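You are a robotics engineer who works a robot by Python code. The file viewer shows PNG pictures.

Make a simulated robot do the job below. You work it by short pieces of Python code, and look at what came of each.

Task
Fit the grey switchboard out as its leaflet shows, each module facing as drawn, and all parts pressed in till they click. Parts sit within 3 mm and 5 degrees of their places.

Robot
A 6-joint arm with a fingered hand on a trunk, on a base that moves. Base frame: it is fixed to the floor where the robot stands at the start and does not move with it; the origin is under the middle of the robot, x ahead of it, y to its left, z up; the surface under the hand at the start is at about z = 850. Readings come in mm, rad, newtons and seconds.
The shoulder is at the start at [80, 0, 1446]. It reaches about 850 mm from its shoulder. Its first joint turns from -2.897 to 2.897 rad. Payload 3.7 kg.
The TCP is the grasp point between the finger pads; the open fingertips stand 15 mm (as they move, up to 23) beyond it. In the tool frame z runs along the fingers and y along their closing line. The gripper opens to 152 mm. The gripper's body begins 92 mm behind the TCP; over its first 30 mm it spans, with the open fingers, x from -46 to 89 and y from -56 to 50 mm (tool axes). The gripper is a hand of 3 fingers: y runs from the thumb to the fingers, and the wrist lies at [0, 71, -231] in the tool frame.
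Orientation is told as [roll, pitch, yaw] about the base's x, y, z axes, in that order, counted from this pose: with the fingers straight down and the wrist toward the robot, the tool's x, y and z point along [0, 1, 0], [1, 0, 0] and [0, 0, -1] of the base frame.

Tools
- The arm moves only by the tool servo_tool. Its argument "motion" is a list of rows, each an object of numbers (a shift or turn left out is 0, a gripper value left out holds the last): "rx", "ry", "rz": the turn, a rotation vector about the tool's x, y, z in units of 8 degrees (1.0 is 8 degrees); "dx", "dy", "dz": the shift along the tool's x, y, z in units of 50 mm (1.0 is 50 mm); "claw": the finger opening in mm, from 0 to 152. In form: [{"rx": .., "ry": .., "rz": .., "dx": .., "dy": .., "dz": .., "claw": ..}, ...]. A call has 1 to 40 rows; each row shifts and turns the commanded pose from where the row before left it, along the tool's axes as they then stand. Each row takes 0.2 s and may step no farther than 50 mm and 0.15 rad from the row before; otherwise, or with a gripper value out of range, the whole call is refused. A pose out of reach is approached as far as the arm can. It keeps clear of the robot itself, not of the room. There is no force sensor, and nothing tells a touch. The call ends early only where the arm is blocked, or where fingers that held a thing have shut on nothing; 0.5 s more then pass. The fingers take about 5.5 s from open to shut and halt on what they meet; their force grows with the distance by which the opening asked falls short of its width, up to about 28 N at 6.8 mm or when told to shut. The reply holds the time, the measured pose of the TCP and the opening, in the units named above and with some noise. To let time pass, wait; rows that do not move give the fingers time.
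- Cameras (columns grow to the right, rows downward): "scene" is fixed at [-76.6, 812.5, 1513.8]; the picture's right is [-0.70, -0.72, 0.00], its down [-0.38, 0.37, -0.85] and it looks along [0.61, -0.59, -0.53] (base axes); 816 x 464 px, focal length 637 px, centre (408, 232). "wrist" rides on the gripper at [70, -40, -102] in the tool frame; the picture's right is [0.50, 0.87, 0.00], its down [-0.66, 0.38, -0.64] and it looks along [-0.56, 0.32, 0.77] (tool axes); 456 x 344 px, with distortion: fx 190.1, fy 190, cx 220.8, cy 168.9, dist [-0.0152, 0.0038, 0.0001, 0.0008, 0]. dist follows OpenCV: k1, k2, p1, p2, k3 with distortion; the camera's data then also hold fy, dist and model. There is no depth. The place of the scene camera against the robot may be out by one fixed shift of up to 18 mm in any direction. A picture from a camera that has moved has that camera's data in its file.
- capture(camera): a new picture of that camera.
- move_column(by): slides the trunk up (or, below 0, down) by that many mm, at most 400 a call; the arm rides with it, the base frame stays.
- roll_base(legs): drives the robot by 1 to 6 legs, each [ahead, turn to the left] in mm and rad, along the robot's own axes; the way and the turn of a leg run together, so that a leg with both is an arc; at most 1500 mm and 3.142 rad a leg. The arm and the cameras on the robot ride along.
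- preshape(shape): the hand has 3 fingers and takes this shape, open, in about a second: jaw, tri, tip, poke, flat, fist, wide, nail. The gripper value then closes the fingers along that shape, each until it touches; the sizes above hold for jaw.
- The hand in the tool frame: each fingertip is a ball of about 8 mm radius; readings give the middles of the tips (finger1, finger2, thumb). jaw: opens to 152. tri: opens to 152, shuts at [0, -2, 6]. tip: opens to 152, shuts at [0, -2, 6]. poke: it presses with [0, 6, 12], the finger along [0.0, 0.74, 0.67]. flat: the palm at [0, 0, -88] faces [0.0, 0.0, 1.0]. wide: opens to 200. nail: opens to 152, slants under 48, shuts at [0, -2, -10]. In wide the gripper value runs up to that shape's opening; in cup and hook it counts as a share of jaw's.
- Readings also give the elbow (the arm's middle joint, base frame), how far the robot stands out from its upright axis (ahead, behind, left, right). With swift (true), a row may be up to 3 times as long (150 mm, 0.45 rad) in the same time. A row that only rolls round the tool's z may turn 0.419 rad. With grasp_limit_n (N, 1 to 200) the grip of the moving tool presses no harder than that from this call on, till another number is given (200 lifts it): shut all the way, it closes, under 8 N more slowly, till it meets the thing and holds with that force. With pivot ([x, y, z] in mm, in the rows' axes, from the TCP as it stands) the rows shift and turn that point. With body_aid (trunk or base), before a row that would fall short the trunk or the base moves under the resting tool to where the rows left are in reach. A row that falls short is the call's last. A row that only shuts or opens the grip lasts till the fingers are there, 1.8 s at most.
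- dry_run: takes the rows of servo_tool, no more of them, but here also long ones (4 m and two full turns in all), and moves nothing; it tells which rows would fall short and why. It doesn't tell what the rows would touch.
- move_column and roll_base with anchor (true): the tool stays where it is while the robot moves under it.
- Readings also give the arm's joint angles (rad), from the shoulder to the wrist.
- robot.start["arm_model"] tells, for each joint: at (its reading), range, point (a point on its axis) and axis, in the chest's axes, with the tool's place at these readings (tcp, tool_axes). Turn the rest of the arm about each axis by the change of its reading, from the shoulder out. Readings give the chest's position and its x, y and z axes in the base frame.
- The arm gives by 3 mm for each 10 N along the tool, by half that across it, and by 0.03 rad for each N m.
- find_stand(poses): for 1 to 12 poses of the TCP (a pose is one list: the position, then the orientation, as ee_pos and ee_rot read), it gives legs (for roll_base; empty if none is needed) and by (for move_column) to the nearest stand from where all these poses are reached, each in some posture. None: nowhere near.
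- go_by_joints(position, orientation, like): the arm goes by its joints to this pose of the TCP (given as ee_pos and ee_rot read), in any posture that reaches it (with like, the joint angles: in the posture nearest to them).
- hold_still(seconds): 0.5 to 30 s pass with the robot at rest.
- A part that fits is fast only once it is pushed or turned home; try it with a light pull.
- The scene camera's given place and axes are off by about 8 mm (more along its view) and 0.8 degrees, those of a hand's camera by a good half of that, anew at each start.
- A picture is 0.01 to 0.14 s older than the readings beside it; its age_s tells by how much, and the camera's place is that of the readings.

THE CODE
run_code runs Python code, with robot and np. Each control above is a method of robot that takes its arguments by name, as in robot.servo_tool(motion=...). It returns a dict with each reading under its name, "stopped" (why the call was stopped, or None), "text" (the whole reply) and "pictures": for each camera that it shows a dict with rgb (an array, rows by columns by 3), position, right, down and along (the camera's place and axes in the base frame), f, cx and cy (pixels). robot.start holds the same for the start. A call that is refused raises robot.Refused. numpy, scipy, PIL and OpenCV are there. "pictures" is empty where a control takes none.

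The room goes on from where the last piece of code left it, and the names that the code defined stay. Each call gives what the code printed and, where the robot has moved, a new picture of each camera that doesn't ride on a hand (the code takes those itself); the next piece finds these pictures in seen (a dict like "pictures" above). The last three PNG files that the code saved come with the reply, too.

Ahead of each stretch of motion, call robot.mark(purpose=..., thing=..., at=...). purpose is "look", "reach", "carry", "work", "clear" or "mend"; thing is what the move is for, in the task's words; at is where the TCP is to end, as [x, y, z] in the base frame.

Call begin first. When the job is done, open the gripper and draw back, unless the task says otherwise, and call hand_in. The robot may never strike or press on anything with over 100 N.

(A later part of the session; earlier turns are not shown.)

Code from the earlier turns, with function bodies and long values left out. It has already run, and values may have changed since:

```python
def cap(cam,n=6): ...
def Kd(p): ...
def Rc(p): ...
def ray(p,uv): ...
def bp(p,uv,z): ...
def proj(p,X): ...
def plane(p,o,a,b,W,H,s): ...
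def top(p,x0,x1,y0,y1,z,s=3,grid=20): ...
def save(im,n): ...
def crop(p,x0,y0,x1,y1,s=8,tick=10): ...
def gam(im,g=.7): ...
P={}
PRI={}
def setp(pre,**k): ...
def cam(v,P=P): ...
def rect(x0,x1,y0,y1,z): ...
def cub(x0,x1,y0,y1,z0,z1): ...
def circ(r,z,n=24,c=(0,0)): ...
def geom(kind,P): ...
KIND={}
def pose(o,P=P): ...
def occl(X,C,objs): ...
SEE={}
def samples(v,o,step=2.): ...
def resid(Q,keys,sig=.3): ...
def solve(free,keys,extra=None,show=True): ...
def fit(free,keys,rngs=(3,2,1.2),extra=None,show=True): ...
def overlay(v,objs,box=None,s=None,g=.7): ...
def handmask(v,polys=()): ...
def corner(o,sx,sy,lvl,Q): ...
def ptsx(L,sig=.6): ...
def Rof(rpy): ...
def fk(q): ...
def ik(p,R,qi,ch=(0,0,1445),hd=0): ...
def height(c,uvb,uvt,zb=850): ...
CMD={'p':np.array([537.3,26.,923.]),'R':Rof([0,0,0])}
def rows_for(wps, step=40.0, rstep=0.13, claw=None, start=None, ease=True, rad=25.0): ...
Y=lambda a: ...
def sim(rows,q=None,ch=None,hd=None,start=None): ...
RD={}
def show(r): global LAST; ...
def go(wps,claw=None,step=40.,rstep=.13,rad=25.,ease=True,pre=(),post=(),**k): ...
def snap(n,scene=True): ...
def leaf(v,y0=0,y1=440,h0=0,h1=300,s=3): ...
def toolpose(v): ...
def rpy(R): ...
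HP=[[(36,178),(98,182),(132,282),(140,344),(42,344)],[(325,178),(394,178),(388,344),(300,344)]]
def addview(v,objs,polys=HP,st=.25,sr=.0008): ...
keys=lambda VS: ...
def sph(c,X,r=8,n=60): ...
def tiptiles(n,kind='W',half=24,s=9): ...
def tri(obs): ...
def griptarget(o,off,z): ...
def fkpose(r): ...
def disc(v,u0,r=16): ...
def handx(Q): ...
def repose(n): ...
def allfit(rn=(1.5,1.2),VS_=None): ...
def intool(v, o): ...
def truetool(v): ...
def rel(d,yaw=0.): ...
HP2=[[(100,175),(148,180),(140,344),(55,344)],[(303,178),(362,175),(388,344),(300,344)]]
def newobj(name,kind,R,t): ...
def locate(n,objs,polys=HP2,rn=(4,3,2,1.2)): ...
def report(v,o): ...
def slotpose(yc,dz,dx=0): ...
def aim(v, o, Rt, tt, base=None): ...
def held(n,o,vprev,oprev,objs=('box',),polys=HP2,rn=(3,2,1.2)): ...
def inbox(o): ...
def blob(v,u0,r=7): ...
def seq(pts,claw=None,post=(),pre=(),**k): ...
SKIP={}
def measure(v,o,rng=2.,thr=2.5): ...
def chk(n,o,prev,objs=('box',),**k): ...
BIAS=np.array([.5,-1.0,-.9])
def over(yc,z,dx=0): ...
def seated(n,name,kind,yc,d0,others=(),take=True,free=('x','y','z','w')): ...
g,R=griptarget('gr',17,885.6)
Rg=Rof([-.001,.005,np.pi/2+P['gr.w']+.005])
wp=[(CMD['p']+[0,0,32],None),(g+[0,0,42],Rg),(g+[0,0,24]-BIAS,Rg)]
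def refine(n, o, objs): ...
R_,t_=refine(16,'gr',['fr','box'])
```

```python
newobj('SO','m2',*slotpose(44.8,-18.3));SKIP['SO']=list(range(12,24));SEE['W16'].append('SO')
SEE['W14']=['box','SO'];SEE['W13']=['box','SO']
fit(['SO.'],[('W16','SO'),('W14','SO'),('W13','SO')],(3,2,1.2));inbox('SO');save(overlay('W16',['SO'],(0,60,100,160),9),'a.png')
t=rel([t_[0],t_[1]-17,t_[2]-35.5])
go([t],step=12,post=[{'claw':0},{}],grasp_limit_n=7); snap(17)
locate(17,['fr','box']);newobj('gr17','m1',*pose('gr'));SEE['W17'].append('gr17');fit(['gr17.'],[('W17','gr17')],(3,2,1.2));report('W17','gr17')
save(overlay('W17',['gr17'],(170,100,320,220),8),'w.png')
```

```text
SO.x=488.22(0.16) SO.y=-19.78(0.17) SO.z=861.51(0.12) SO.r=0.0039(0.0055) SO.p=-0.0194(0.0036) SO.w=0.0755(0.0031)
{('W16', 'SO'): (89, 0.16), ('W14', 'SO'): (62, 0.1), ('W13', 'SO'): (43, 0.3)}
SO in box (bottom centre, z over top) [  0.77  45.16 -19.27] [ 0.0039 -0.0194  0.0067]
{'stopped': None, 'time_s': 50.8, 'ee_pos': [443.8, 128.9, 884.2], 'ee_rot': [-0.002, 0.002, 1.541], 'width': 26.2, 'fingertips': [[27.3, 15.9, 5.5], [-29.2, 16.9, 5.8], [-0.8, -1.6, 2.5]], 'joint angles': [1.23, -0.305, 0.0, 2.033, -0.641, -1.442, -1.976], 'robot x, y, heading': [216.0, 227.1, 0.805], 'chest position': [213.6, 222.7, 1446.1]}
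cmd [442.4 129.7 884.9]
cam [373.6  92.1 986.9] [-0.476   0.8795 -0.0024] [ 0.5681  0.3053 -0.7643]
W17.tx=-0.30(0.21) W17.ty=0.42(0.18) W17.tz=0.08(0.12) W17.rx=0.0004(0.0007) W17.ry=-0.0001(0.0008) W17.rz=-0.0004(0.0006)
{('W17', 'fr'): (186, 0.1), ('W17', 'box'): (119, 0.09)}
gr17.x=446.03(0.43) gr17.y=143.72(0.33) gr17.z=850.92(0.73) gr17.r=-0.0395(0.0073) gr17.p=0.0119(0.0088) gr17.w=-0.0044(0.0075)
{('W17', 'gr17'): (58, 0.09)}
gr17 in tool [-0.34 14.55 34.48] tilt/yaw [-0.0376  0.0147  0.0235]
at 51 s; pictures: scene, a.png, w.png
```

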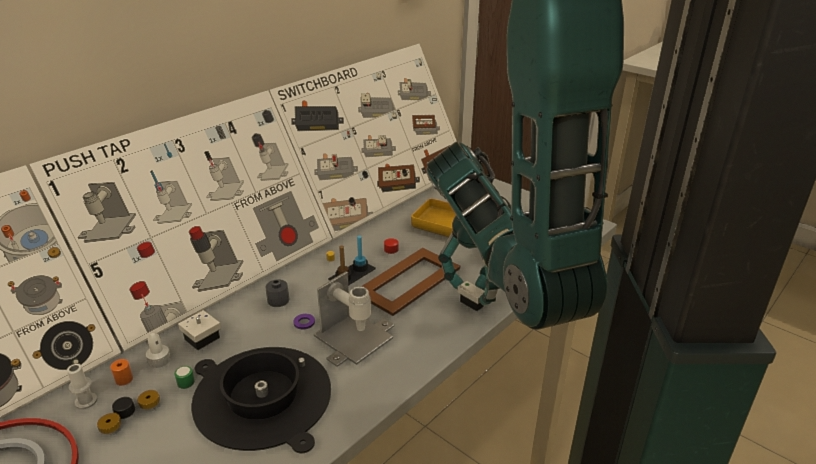

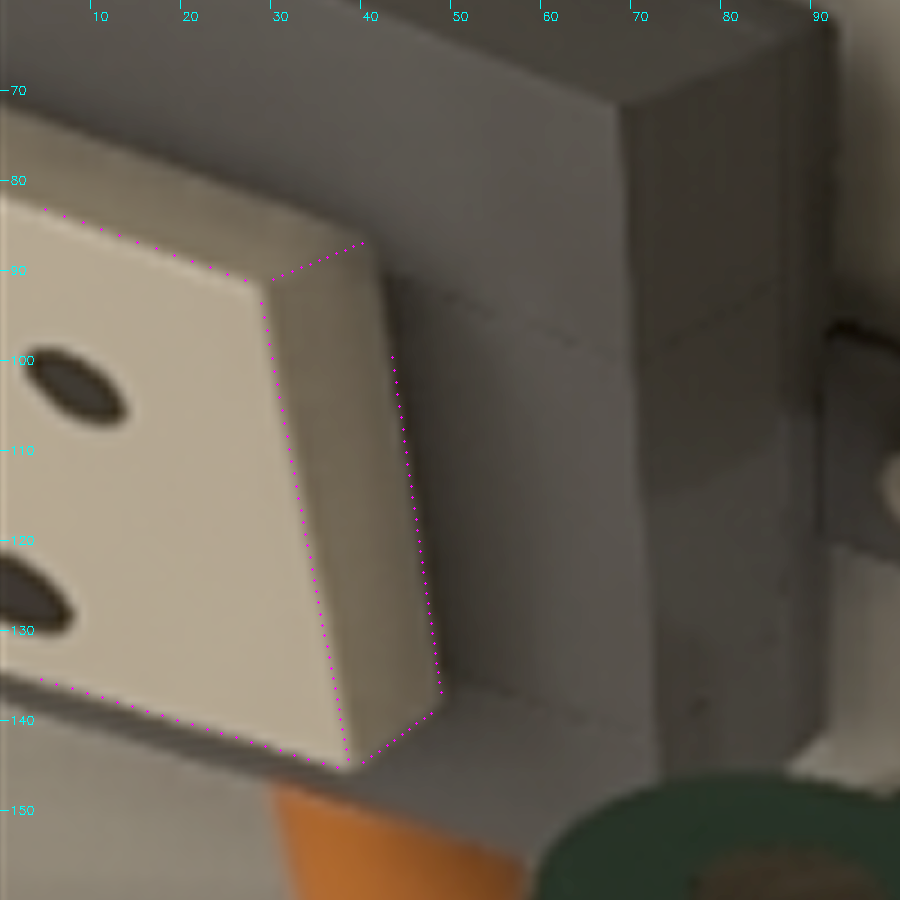

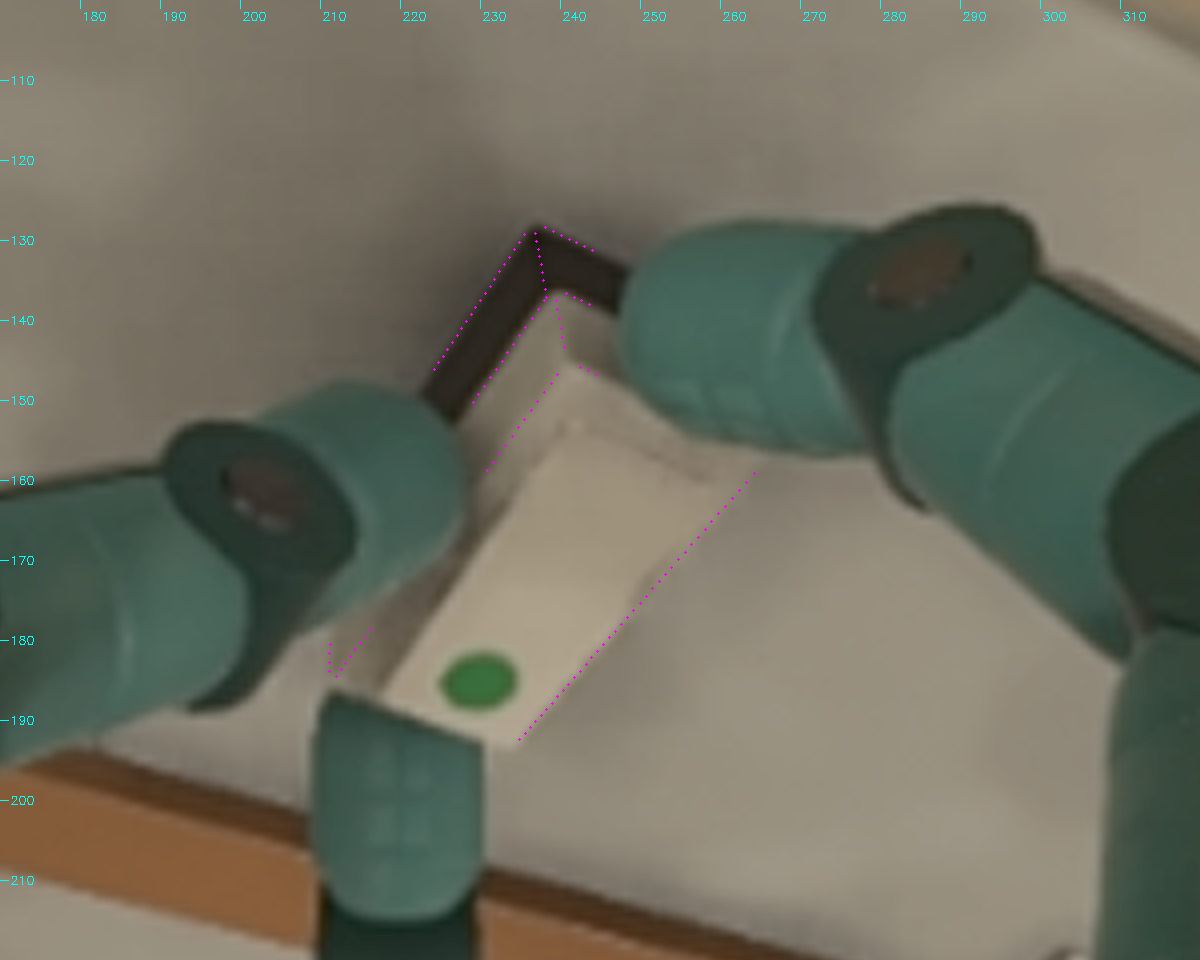

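```python
PRI['gr17.z']=(850.2,.3);fit(['gr17.'],[('W17','gr17')],(1.2,));report('W17','gr17')
t=aim('W17','gr17',*slotpose(11.0,15));t=(t[0]+[1,0,1],t[1]);print(t[0],rpy(t[1]))
wp=[(CMD['p']+[0,-3,56],None),(t[0]+[0,3,17],t[1]),t]
robot.mark(purpose='carry',thing='green-dot switch module',at=(t[0]-[0,0,34]).round(1).tolist())
go(wp,step=28,rad=20); snap(18,False)
def held(n,o,vprev,oprev,objs=('box',),polys=HP2,rn=(3,2,1.2),sz=.3,occ=()):
    v='W%d'%n;Ro,to=intool(vprev,oprev);repose(n);addview(v,[*objs,*occ],polys,st=.8,sr=.001)
    p,R=truetool(v);newobj(o,KIND[oprev],R@Ro,p+R@to);SEE[v].append(o)
    fit([v+'.'],[(v,b) for b in objs],(4,3,2,1.2),show=False);p,R=truetool(v);newobj(o,KIND[oprev],R@Ro,p+R@to);print('unchanged grip:');inbox(o)
    PRI[o+'.z']=(P[o+'.z'],sz)
    fit([o+'.'],[(v,o)],rn);report(v,o);inbox(o);print('true',p.round(2),'true-cmd',(p-RD[n][1]).round(2),(rpy(R)-rpy(RD[n][2])).round(4))
    save(overlay(v,SEE[v],(160,85,310,215),8),'w.png')
held(18,'gr18','W17','gr17',occ=['SO']);print([blob(v,(230,185)) for v in('W17','W18')])
```

```text
gr17.x=446.27(0.31) gr17.y=143.94(0.20) gr17.z=850.30(0.28) gr17.r=-0.0428(0.0069) gr17.p=0.0128(0.0089) gr17.w=-0.0010(0.0070)
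{('W17', 'gr17'): (59, 0.09)}
gr17 in tool [-0.57 14.78 35.1 ] tilt/yaw [-0.0408  0.0156  0.0269]
[488.00606892 -69.50573802 931.24097523] [-0.01245713 -0.03828354  1.61407951]
{'stopped': None, 'time_s': 53.5, 'ee_pos': [487.9, -70.4, 930.6], 'ee_rot': [-0.009, -0.045, 1.608], 'width': 26.1, 'fingertips': [[27.3, 15.9, 5.5], [-29.2, 16.9, 5.8], [-0.8, -1.6, 2.5]], 'joint angles': [1.738, 0.199, 0.0, 1.677, -0.356, -1.323, -2.548], 'robot x, y, heading': [216.0, 227.1, 0.805], 'chest position': [213.4, 223.2, 1446.1]}
cmd [488.  -69.5 931.2]
cam [ 419.2 -116.4 1029.3] [-0.5322  0.846   0.033 ] [ 0.551   0.3757 -0.7451]
unchanged grip:
gr18 in box (bottom centre, z over top) [-0.99 11.52 14.64] [ 0.0029  0.0045 -0.0038]
gr18.x=489.17(0.57) gr18.y=-53.47(0.36) gr18.z=895.52(0.28) gr18.r=0.0066(0.0117) gr18.p=-0.0041(0.0143) gr18.w=0.0624(0.0088)
{('W18', 'gr18'): (64, 0.1)}
gr18 in tool [-0.95 14.76 35.01] tilt/yaw [-0.0371  0.0069  0.0247]
gr18 in box (bottom centre, z over top) [-0.6  11.49 14.73] [ 0.0066 -0.0041 -0.0064]
true [488.48 -69.79 929.84] true-cmd [ 0.48 -0.29 -1.4 ] [ 0.0025 -0.0057 -0.0055]
[array([229.09, 186.05]), array([229.14, 186.14])]
at 53 s; pictures: scene, w.png
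```

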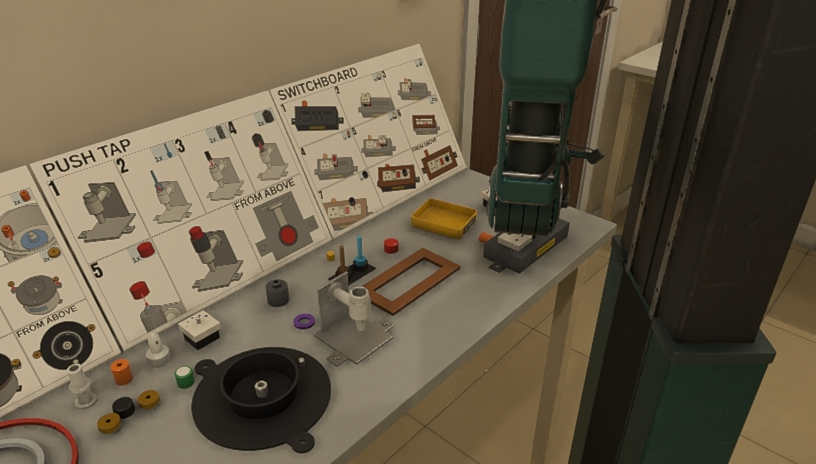

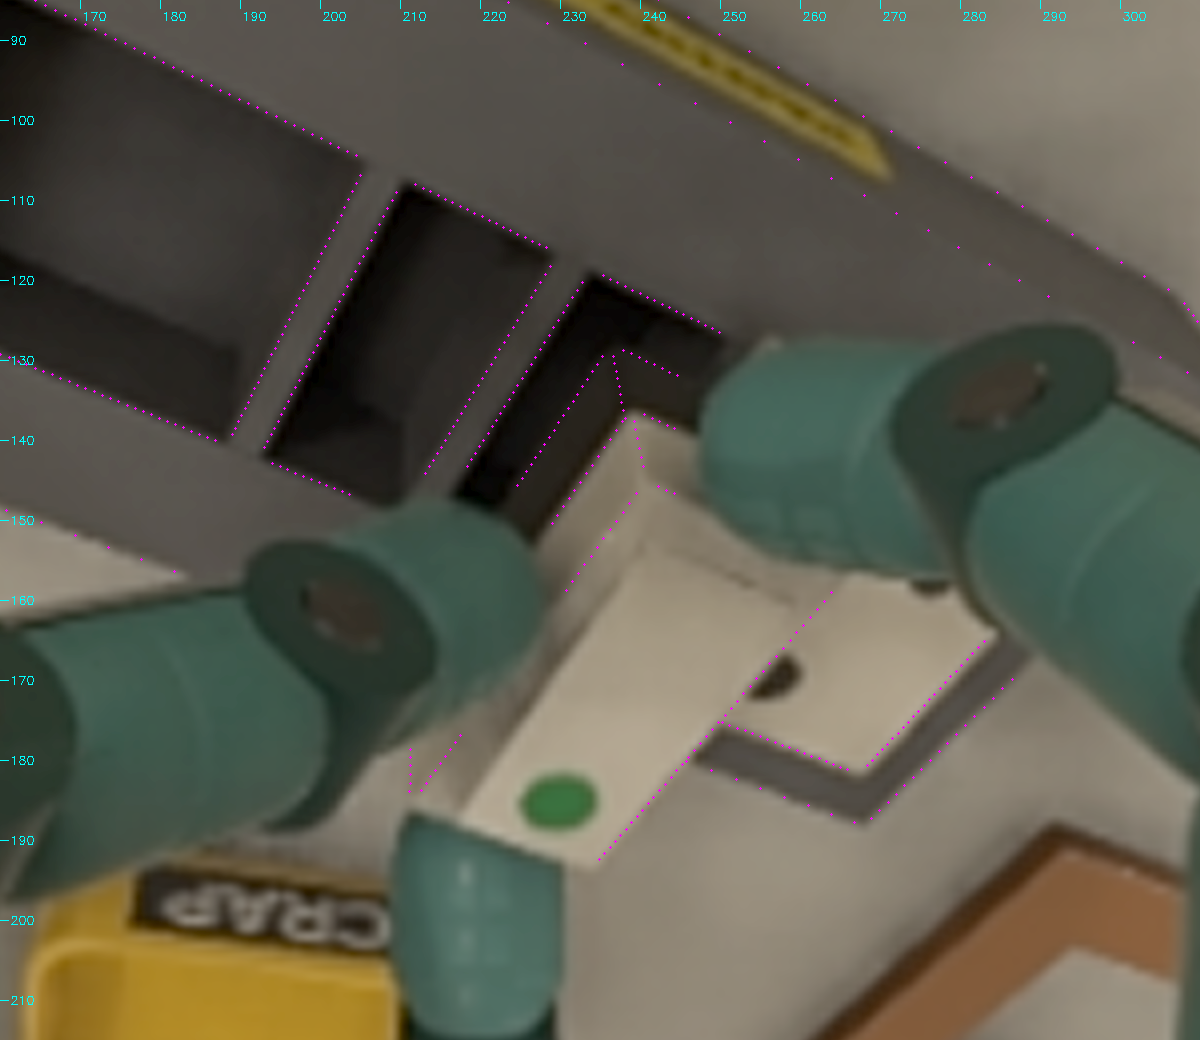

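```python
def track(n,o,vref,oref,objs=('box',),occ=(),box=(160,85,310,215),take=True):
    if take: snap(n,False)
    v='W%d'%n;Ro,to=intool(vref,oref);repose(n);addview(v,[*objs,*occ],HP2,st=.8,sr=.001)
    p,R=truetool(v);newobj(o,KIND[oref],R@Ro,p+R@to);SEE[v].append(o)
    fit([v+'.'],[(v,b) for b in objs],(4,3,2,1.2),show=False);p,R=truetool(v);newobj(o,KIND[oref],R@Ro,p+R@to);inbox(o)
    print('true',p.round(2),'true-cmd',(p-RD[n][1]).round(2),(rpy(R)-rpy(RD[n][2])).round(4));save(overlay(v,SEE[v],box,1200/(box[2]-box[0])),'w.png')
def bx(d): return CMD['p']+pose('box')[0]@np.array(d,float)
seq([(bx([.8,0,-10]),None,5),(bx([.8,0,-13.5]),None,2)]);track(19,'gr19','W17','gr17',occ=['SO']);print(blob('W19',(230,185)))
```

```text
{'stopped': None, 'time_s': 55.0, 'ee_pos': [489.3, -69.9, 918.3], 'ee_rot': [-0.013, -0.042, 1.608], 'width': 25.6, 'fingertips': [[25.9, 16.5, 6.0], [-29.2, 16.9, 5.8], [-0.5, -2.9, 3.1]], 'joint angles': [1.737, 0.194, 0.0, 1.637, -0.363, -1.279, -2.529], 'robot x, y, heading': [216.0, 227.1, 0.805], 'chest position': [213.6, 222.7, 1446.1]}
cmd [488.8 -69.5 917.7]
cam [ 421.5 -117.5 1017.5] [-0.5325  0.8459  0.0298] [ 0.5517  0.3736 -0.7456]
gr19 in box (bottom centre, z over top) [ 0.21 10.92  2.24] [-0.0001  0.0032 -0.0039]
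true [489.67 -70.22 917.48] true-cmd [ 0.87 -0.77 -0.26] [ 0.0011 -0.0028 -0.0054]
[229.26 186.22]
at 55 s; pictures: scene, w.png
```

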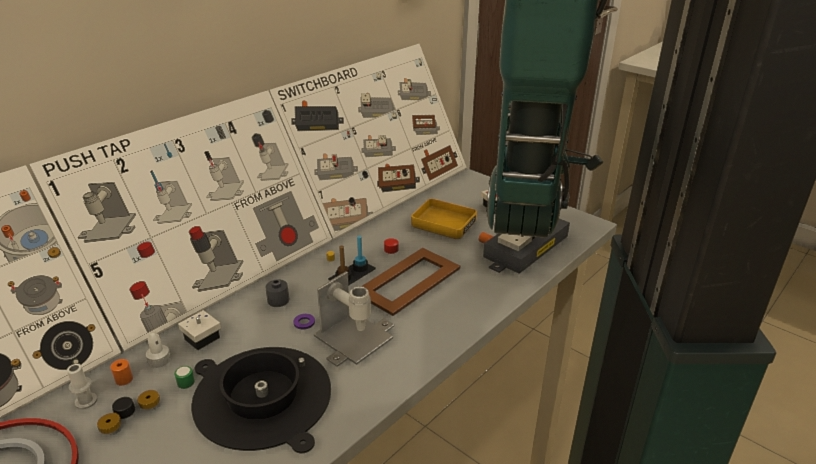

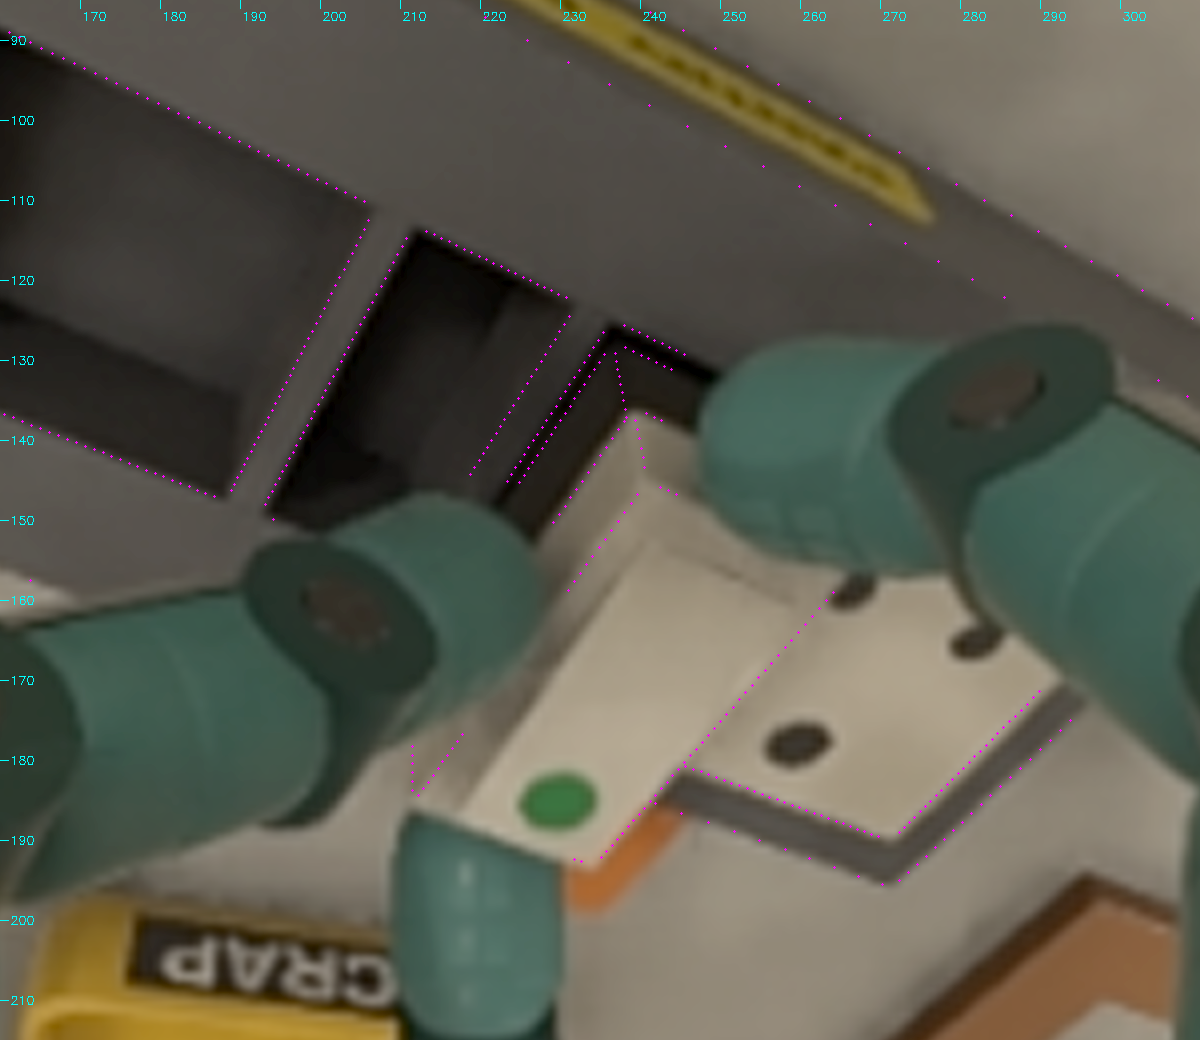

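```python
seq([(bx([-.2,.3,-1.2]),None,2),(bx([-.2,.4,-4]),None,1.5),(bx([-.2,.5,-14]),None,2.5)]);track(20,'gr20','W17','gr17',occ=['SO']);print(blob('W20',(230,185)))
```

```text
{'stopped': None, 'time_s': 57.1, 'ee_pos': [489.1, -72.5, 903.6], 'ee_rot': [-0.013, -0.042, 1.608], 'width': 25.7, 'fingertips': [[25.9, 16.5, 6.0], [-29.2, 16.9, 5.8], [-0.5, -2.9, 3.1]], 'joint angles': [1.738, 0.19, 0.0, 1.592, -0.367, -1.234, -2.512], 'robot x, y, heading': [216.0, 227.1, 0.805], 'chest position': [213.3, 222.8, 1446.1]}
cmd [488.6 -69.  903.7]
cam [ 419.9 -117.9 1004.4] [-0.5305  0.8471  0.0317] [ 0.5535  0.3745 -0.744 ]
gr20 in box (bottom centre, z over top) [ -0.27  10.59 -10.47] [ 0.0011  0.0027 -0.0043]
true [489.19 -70.62 904.75] true-cmd [ 0.62 -1.65  1.01] [ 0.0007 -0.004  -0.0058]
[229.34 186.38]
at 57 s; pictures: scene, w.png
```

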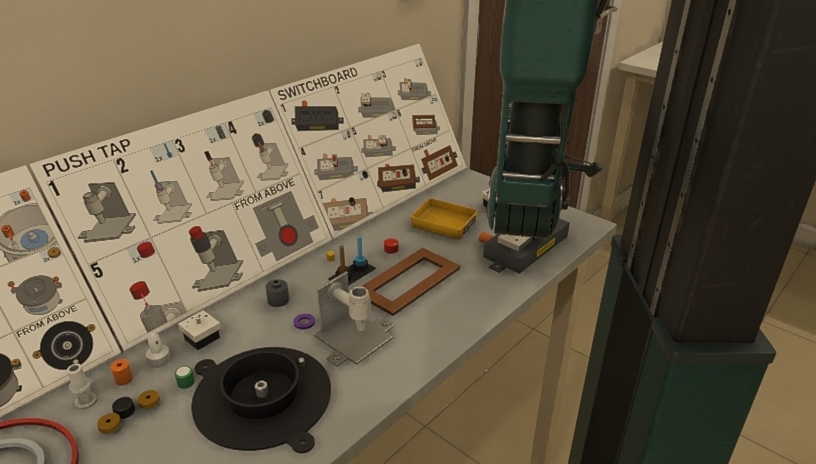

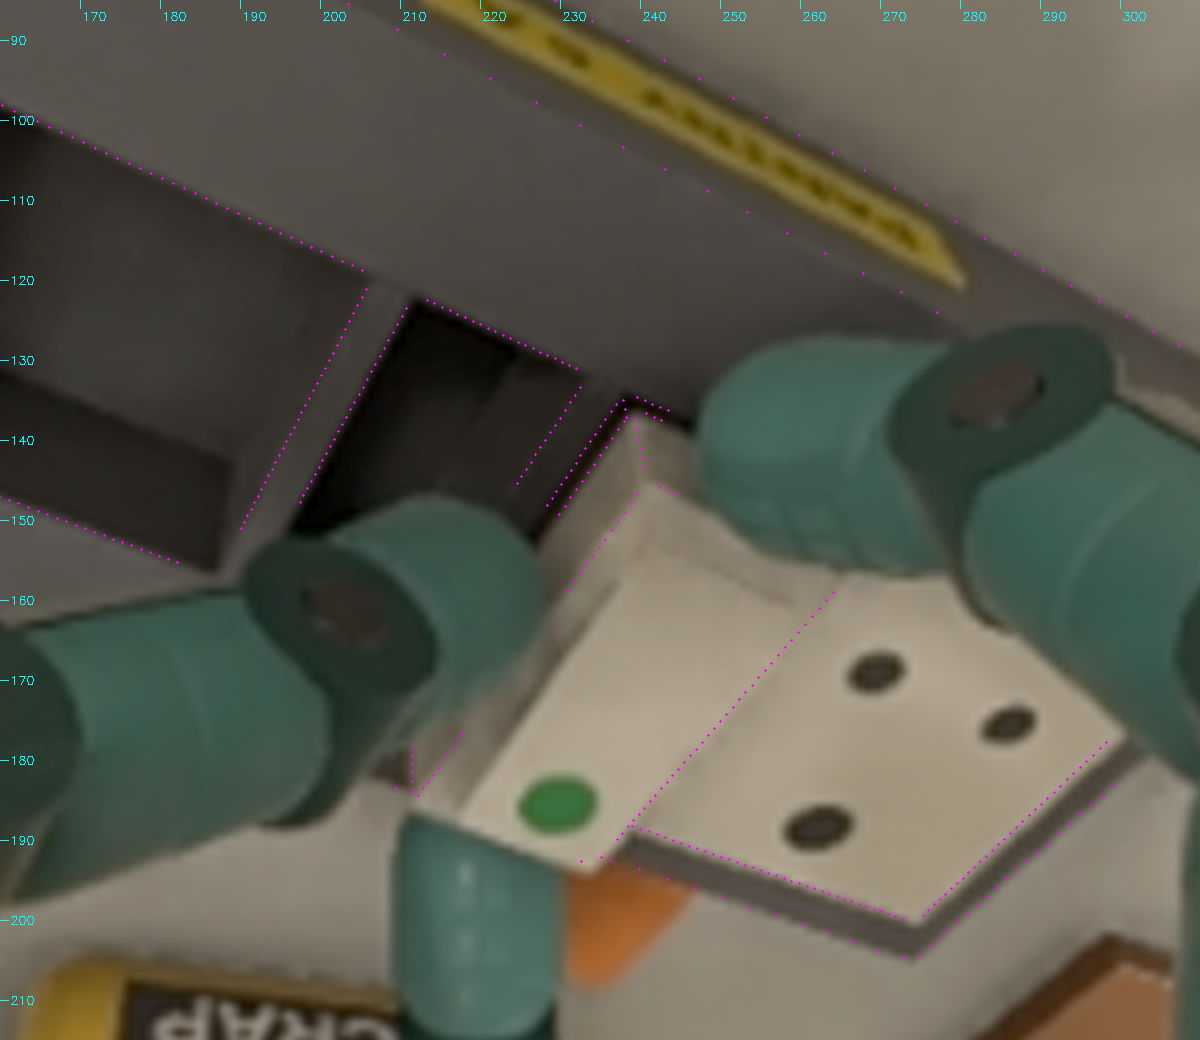

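```python
robot.mark(purpose='work',thing='green-dot switch module',at=bx([0,0,-8]).round(1).tolist())
seq([(bx([.1,.5,-17]),None,2.5)],grasp_limit_n=16);track(21,'gr21','W17','gr17',occ=['SO']);print(blob('W21',(230,186)))
def depth(n,kind,yc,d0=-18,dx=0.2):
    v='W%d'%n;o='tmp';newobj(o,kind,*slotpose(yc,d0,dx));SKIP[o]=list(range(12,24));old=SEE[v];SEE[v]=['box',o]
    fit([o+'.z'],[(v,o)],(3,2,1.2),show=False);print('centred in bay:',end=' ');inbox(o);fit([o+'.z',o+'.y'],[(v,o)],(1.5,1.2),show=False);inbox(o);im=overlay(v,[o],(190,115,290,205),10);SEE[v]=old;return im
save(depth(21,'m1',11.2),'a.png');depth(20,'m1',11.2,-10.5);
```

```text
{'stopped': None, 'time_s': 58.9, 'ee_pos': [489.5, -72.4, 895.1], 'ee_rot': [-0.013, -0.039, 1.608], 'width': 26.4, 'fingertips': [[25.9, 14.8, 4.1], [-28.8, 17.3, 4.8], [-0.2, 0.0, 1.8]], 'joint angles': [1.737, 0.194, 0.0, 1.55, -0.374, -1.199, -2.496], 'robot x, y, heading': [216.0, 227.1, 0.805], 'chest position': [210.6, 225.5, 1445.7]}
cmd [488.6 -68.5 886.7]
cam [ 420.2 -118.5  995. ] [-0.5308  0.847   0.0284] [ 0.5541  0.3722 -0.7446]
gr21 in box (bottom centre, z over top) [ -0.17  10.75 -19.31] [-0.0018  0.0023 -0.0043]
true [489.26 -70.36 895.96] true-cmd [ 0.63 -1.9   9.22] [ 0.0002 -0.0011 -0.0058]
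[229.76 187.33]
centred in bay: tmp in box (bottom centre, z over top) [  0.2   11.2  -17.48] [0. 0. 0.]
tmp in box (bottom centre, z over top) [  0.2   11.2  -17.48] [0. 0. 0.]
centred in bay: tmp in box (bottom centre, z over top) [  0.2   11.2  -11.31] [0. 0. 0.]
tmp in box (bottom centre, z over top) [  0.16  10.64 -10.38] [0. 0. 0.]
at 59 s; pictures: scene, w.png, a.png
```

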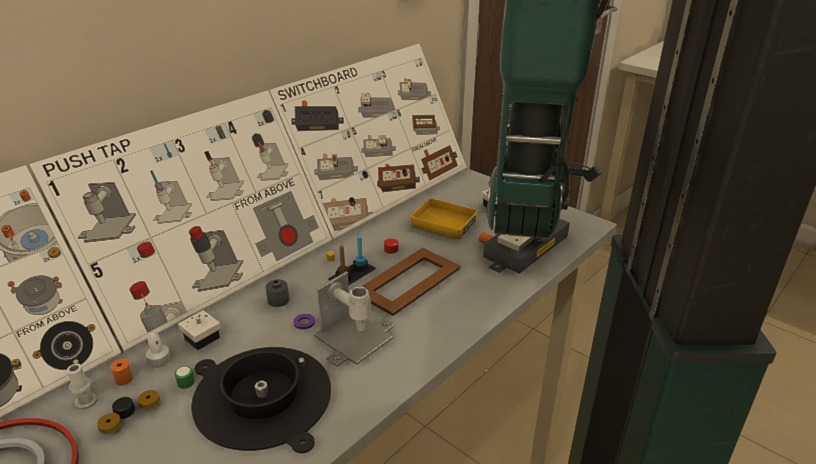

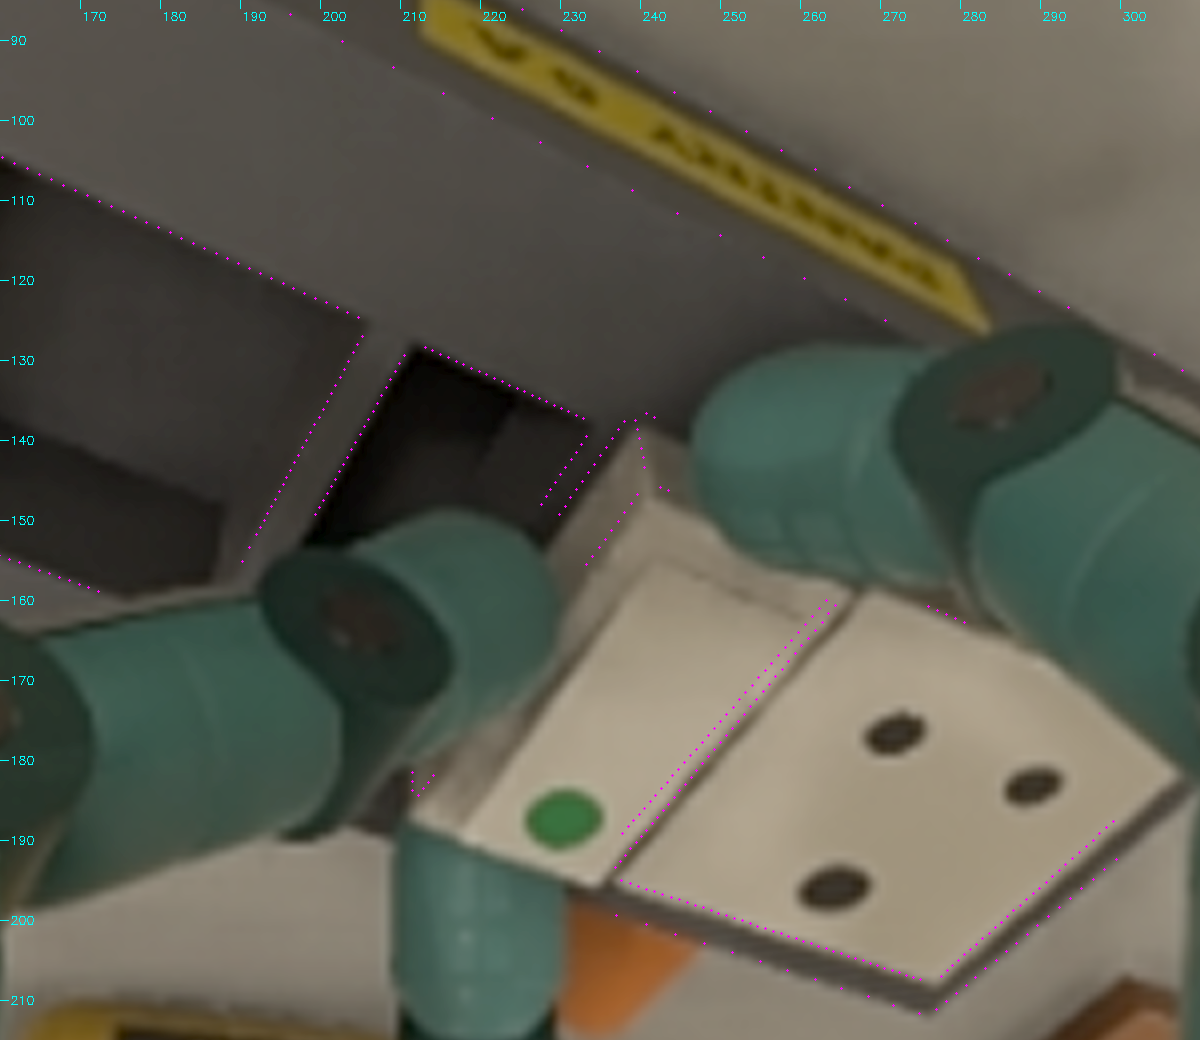

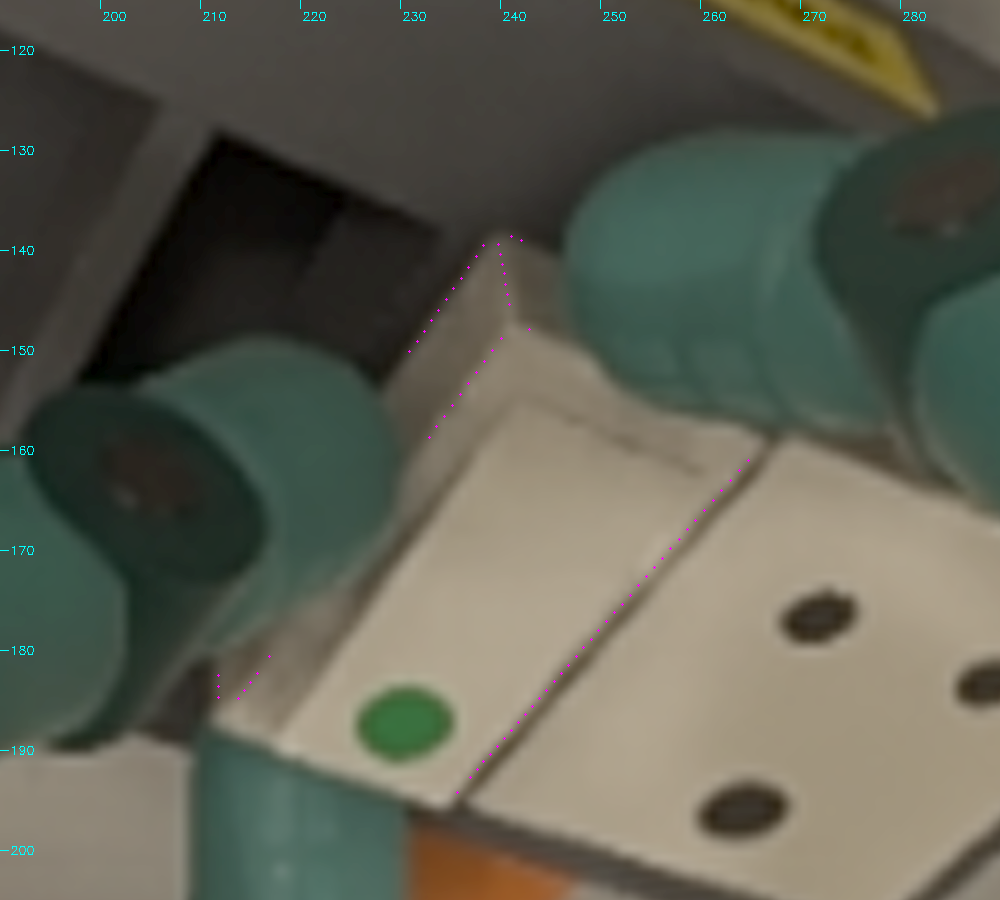

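```python
seq([(bx([0,-.3,10]),None,4),(bx([0,-.5,15.5]),None,2)]);track(22,'gr22','W17','gr17',occ=['SO']);print(blob('W22',(230,186)))
save(depth(22,'m1',11.2),'w.png')
```

```text
{'stopped': None, 'time_s': 60.4, 'ee_pos': [487.7, -70.9, 896.8], 'ee_rot': [-0.009, -0.043, 1.608], 'width': 25.6, 'fingertips': [[26.3, 15.1, 5.4], [-28.8, 17.3, 4.8], [-0.6, -0.4, 2.0]], 'joint angles': [1.735, 0.185, 0.0, 1.578, -0.372, -1.216, -2.503], 'robot x, y, heading': [216.0, 227.1, 0.805], 'chest position': [214.0, 221.3, 1444.4]}
cmd [488.7 -69.  902.2]
cam [ 418.5 -116.7  996.6] [-0.531   0.8468  0.0315] [ 0.5511  0.3733 -0.7463]
gr22 in box (bottom centre, z over top) [ -0.33  11.7  -17.25] [ 0.0013  0.0051 -0.0041]
true [489.14 -69.51 897.97] true-cmd [ 0.47 -0.55 -4.28] [ 0.0031 -0.0041 -0.0058]
[229.38 187.27]
centred in bay: tmp in box (bottom centre, z over top) [  0.2   11.2  -15.86] [0. 0. 0.]
tmp in box (bottom centre, z over top) [  0.28  12.31 -18.24] [0. 0. 0.]
at 60 s; pictures: scene, w.png
```

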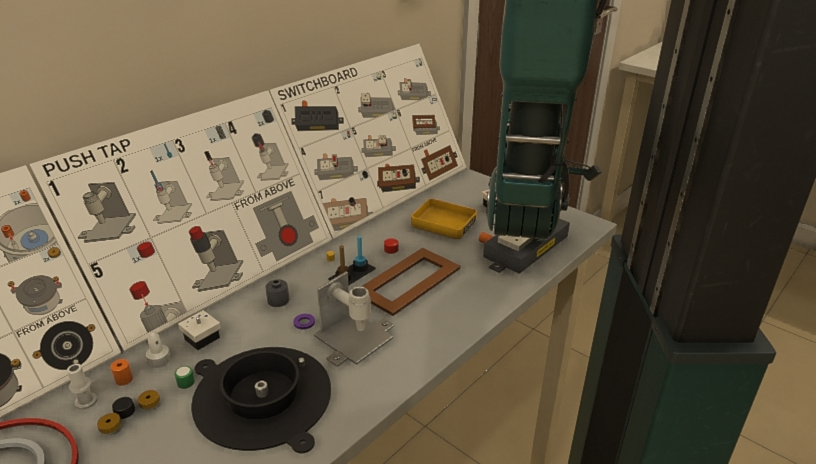

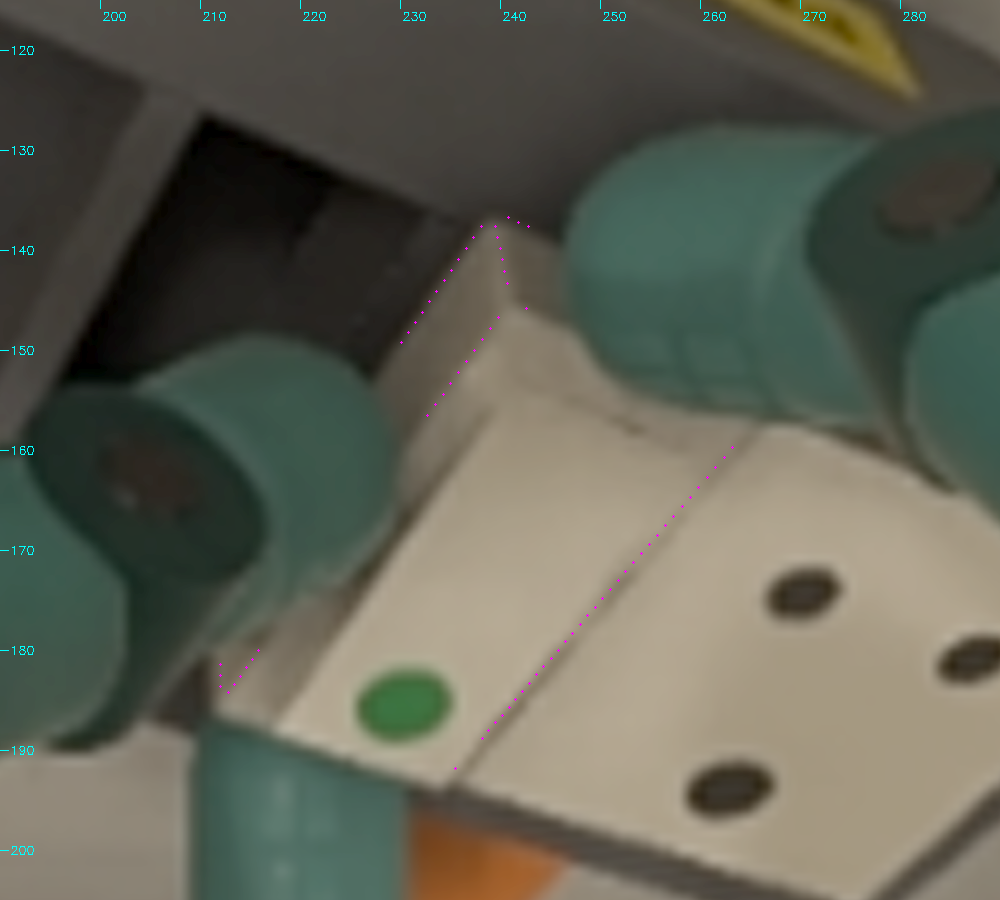

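```python
robot.mark(purpose='clear',thing='green-dot switch module',at=(CMD['p']+[0,0,-3]).round(1).tolist())
seq([(CMD['p']-[0,0,3],None)],post=[{'claw':68}]);snap(23,False)
g,R=griptarget('re',16.5,886.2)
robot.mark(purpose='reach',thing='red lamp module',at=g.round(1).tolist())
Rg=Rof([-.001,.005,np.pi/2+P['re.w']+.005])
wp=[(CMD['p']+[0,0,32],None),(g+[0,0,42],Rg),(g+[0,0,24]-BIAS,Rg)]
o=sim(rows_for(wp+[(g,Rg)])[0])[0];print(o)
track(23,'gr23','W17','gr17',occ=['SO'],take=False);save(depth(23,'m1',11.2),'b.png')
if max(x[0] for x in o[:-1])==0:
    go(wp,step=30,rad=18);snap(24)
    R_,t_=refine(24,'re',['box']);save(overlay('W24',['re']),'a.png')
```

```text
{'stopped': None, 'time_s': 62.2, 'ee_pos': [490.4, -69.5, 899.2], 'ee_rot': [-0.011, -0.042, 1.608], 'width': 74.1, 'fingertips': [[41.6, 24.5, 6.6], [-42.7, 25.3, 6.5], [0.4, -42.1, 5.9]], 'joint angles': [1.737, 0.187, 0.0, 1.574, -0.37, -1.215, -2.503], 'robot x, y, heading': [216.0, 227.1, 0.805], 'chest position': [213.7, 222.3, 1445.7]}
cmd [488.7 -69.  899.2]
cam [ 419.6 -116.4  999. ] [-0.5314  0.8465  0.0309] [ 0.5527  0.3741 -0.7448]
[(0, 1.65, -1.28), (0, 1.57, -1.32), (0, 1.39, -1.3), (0, 1.18, -1.26), (0, 0.89, -1.2), (0, 0.46, -1.02), (6, 0.24, -0.9)]
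gr23 in box (bottom centre, z over top) [ -0.09  11.36 -16.55] [ 0.0007  0.0036 -0.0042]
true [489.35 -69.82 898.68] true-cmd [ 0.68 -0.86 -0.56] [ 0.0016 -0.0035 -0.0057]
centred in bay: tmp in box (bottom centre, z over top) [  0.2   11.2  -16.81] [0. 0. 0.]
tmp in box (bottom centre, z over top) [  0.23  11.67 -17.39] [0. 0. 0.]
{'stopped': None, 'time_s': 64.4, 'ee_pos': [628.5, -148.8, 911.0], 'ee_rot': [-0.001, -0.001, 1.331], 'width': 67.8, 'fingertips': [[37.7, 21.0, 5.8], [-37.4, 21.2, 5.8], [0.4, -42.1, 5.9]], 'joint angles': [1.567, 0.85, 0.0, 0.44, -0.71, -1.023, -1.792], 'robot x, y, heading': [216.0, 227.1, 0.805], 'chest position': [213.6, 222.4, 1445.7]}
cmd [ 627.4 -146.3  911.1]
cam [ 553.1 -170.2 1011.5] [-0.282   0.9594 -0.0026] [ 0.6177  0.1794 -0.7657]
re.x=631.79(0.09) re.y=-131.26(0.06) re.w=-0.2345(0.0048)
{('W24', 're'): (127, 0.1)}
true [ 628.85 -147.62  910.04] true-cmd [ 1.42 -1.33 -1.06] [-0.0001 -0.0048 -0.0067]
re in tool [ 1.08 16.6  60.17] tilt/yaw [0.0002 0.0011 0.0045]
at 64 s; pictures: scene, b.png, w.png, a.png
```

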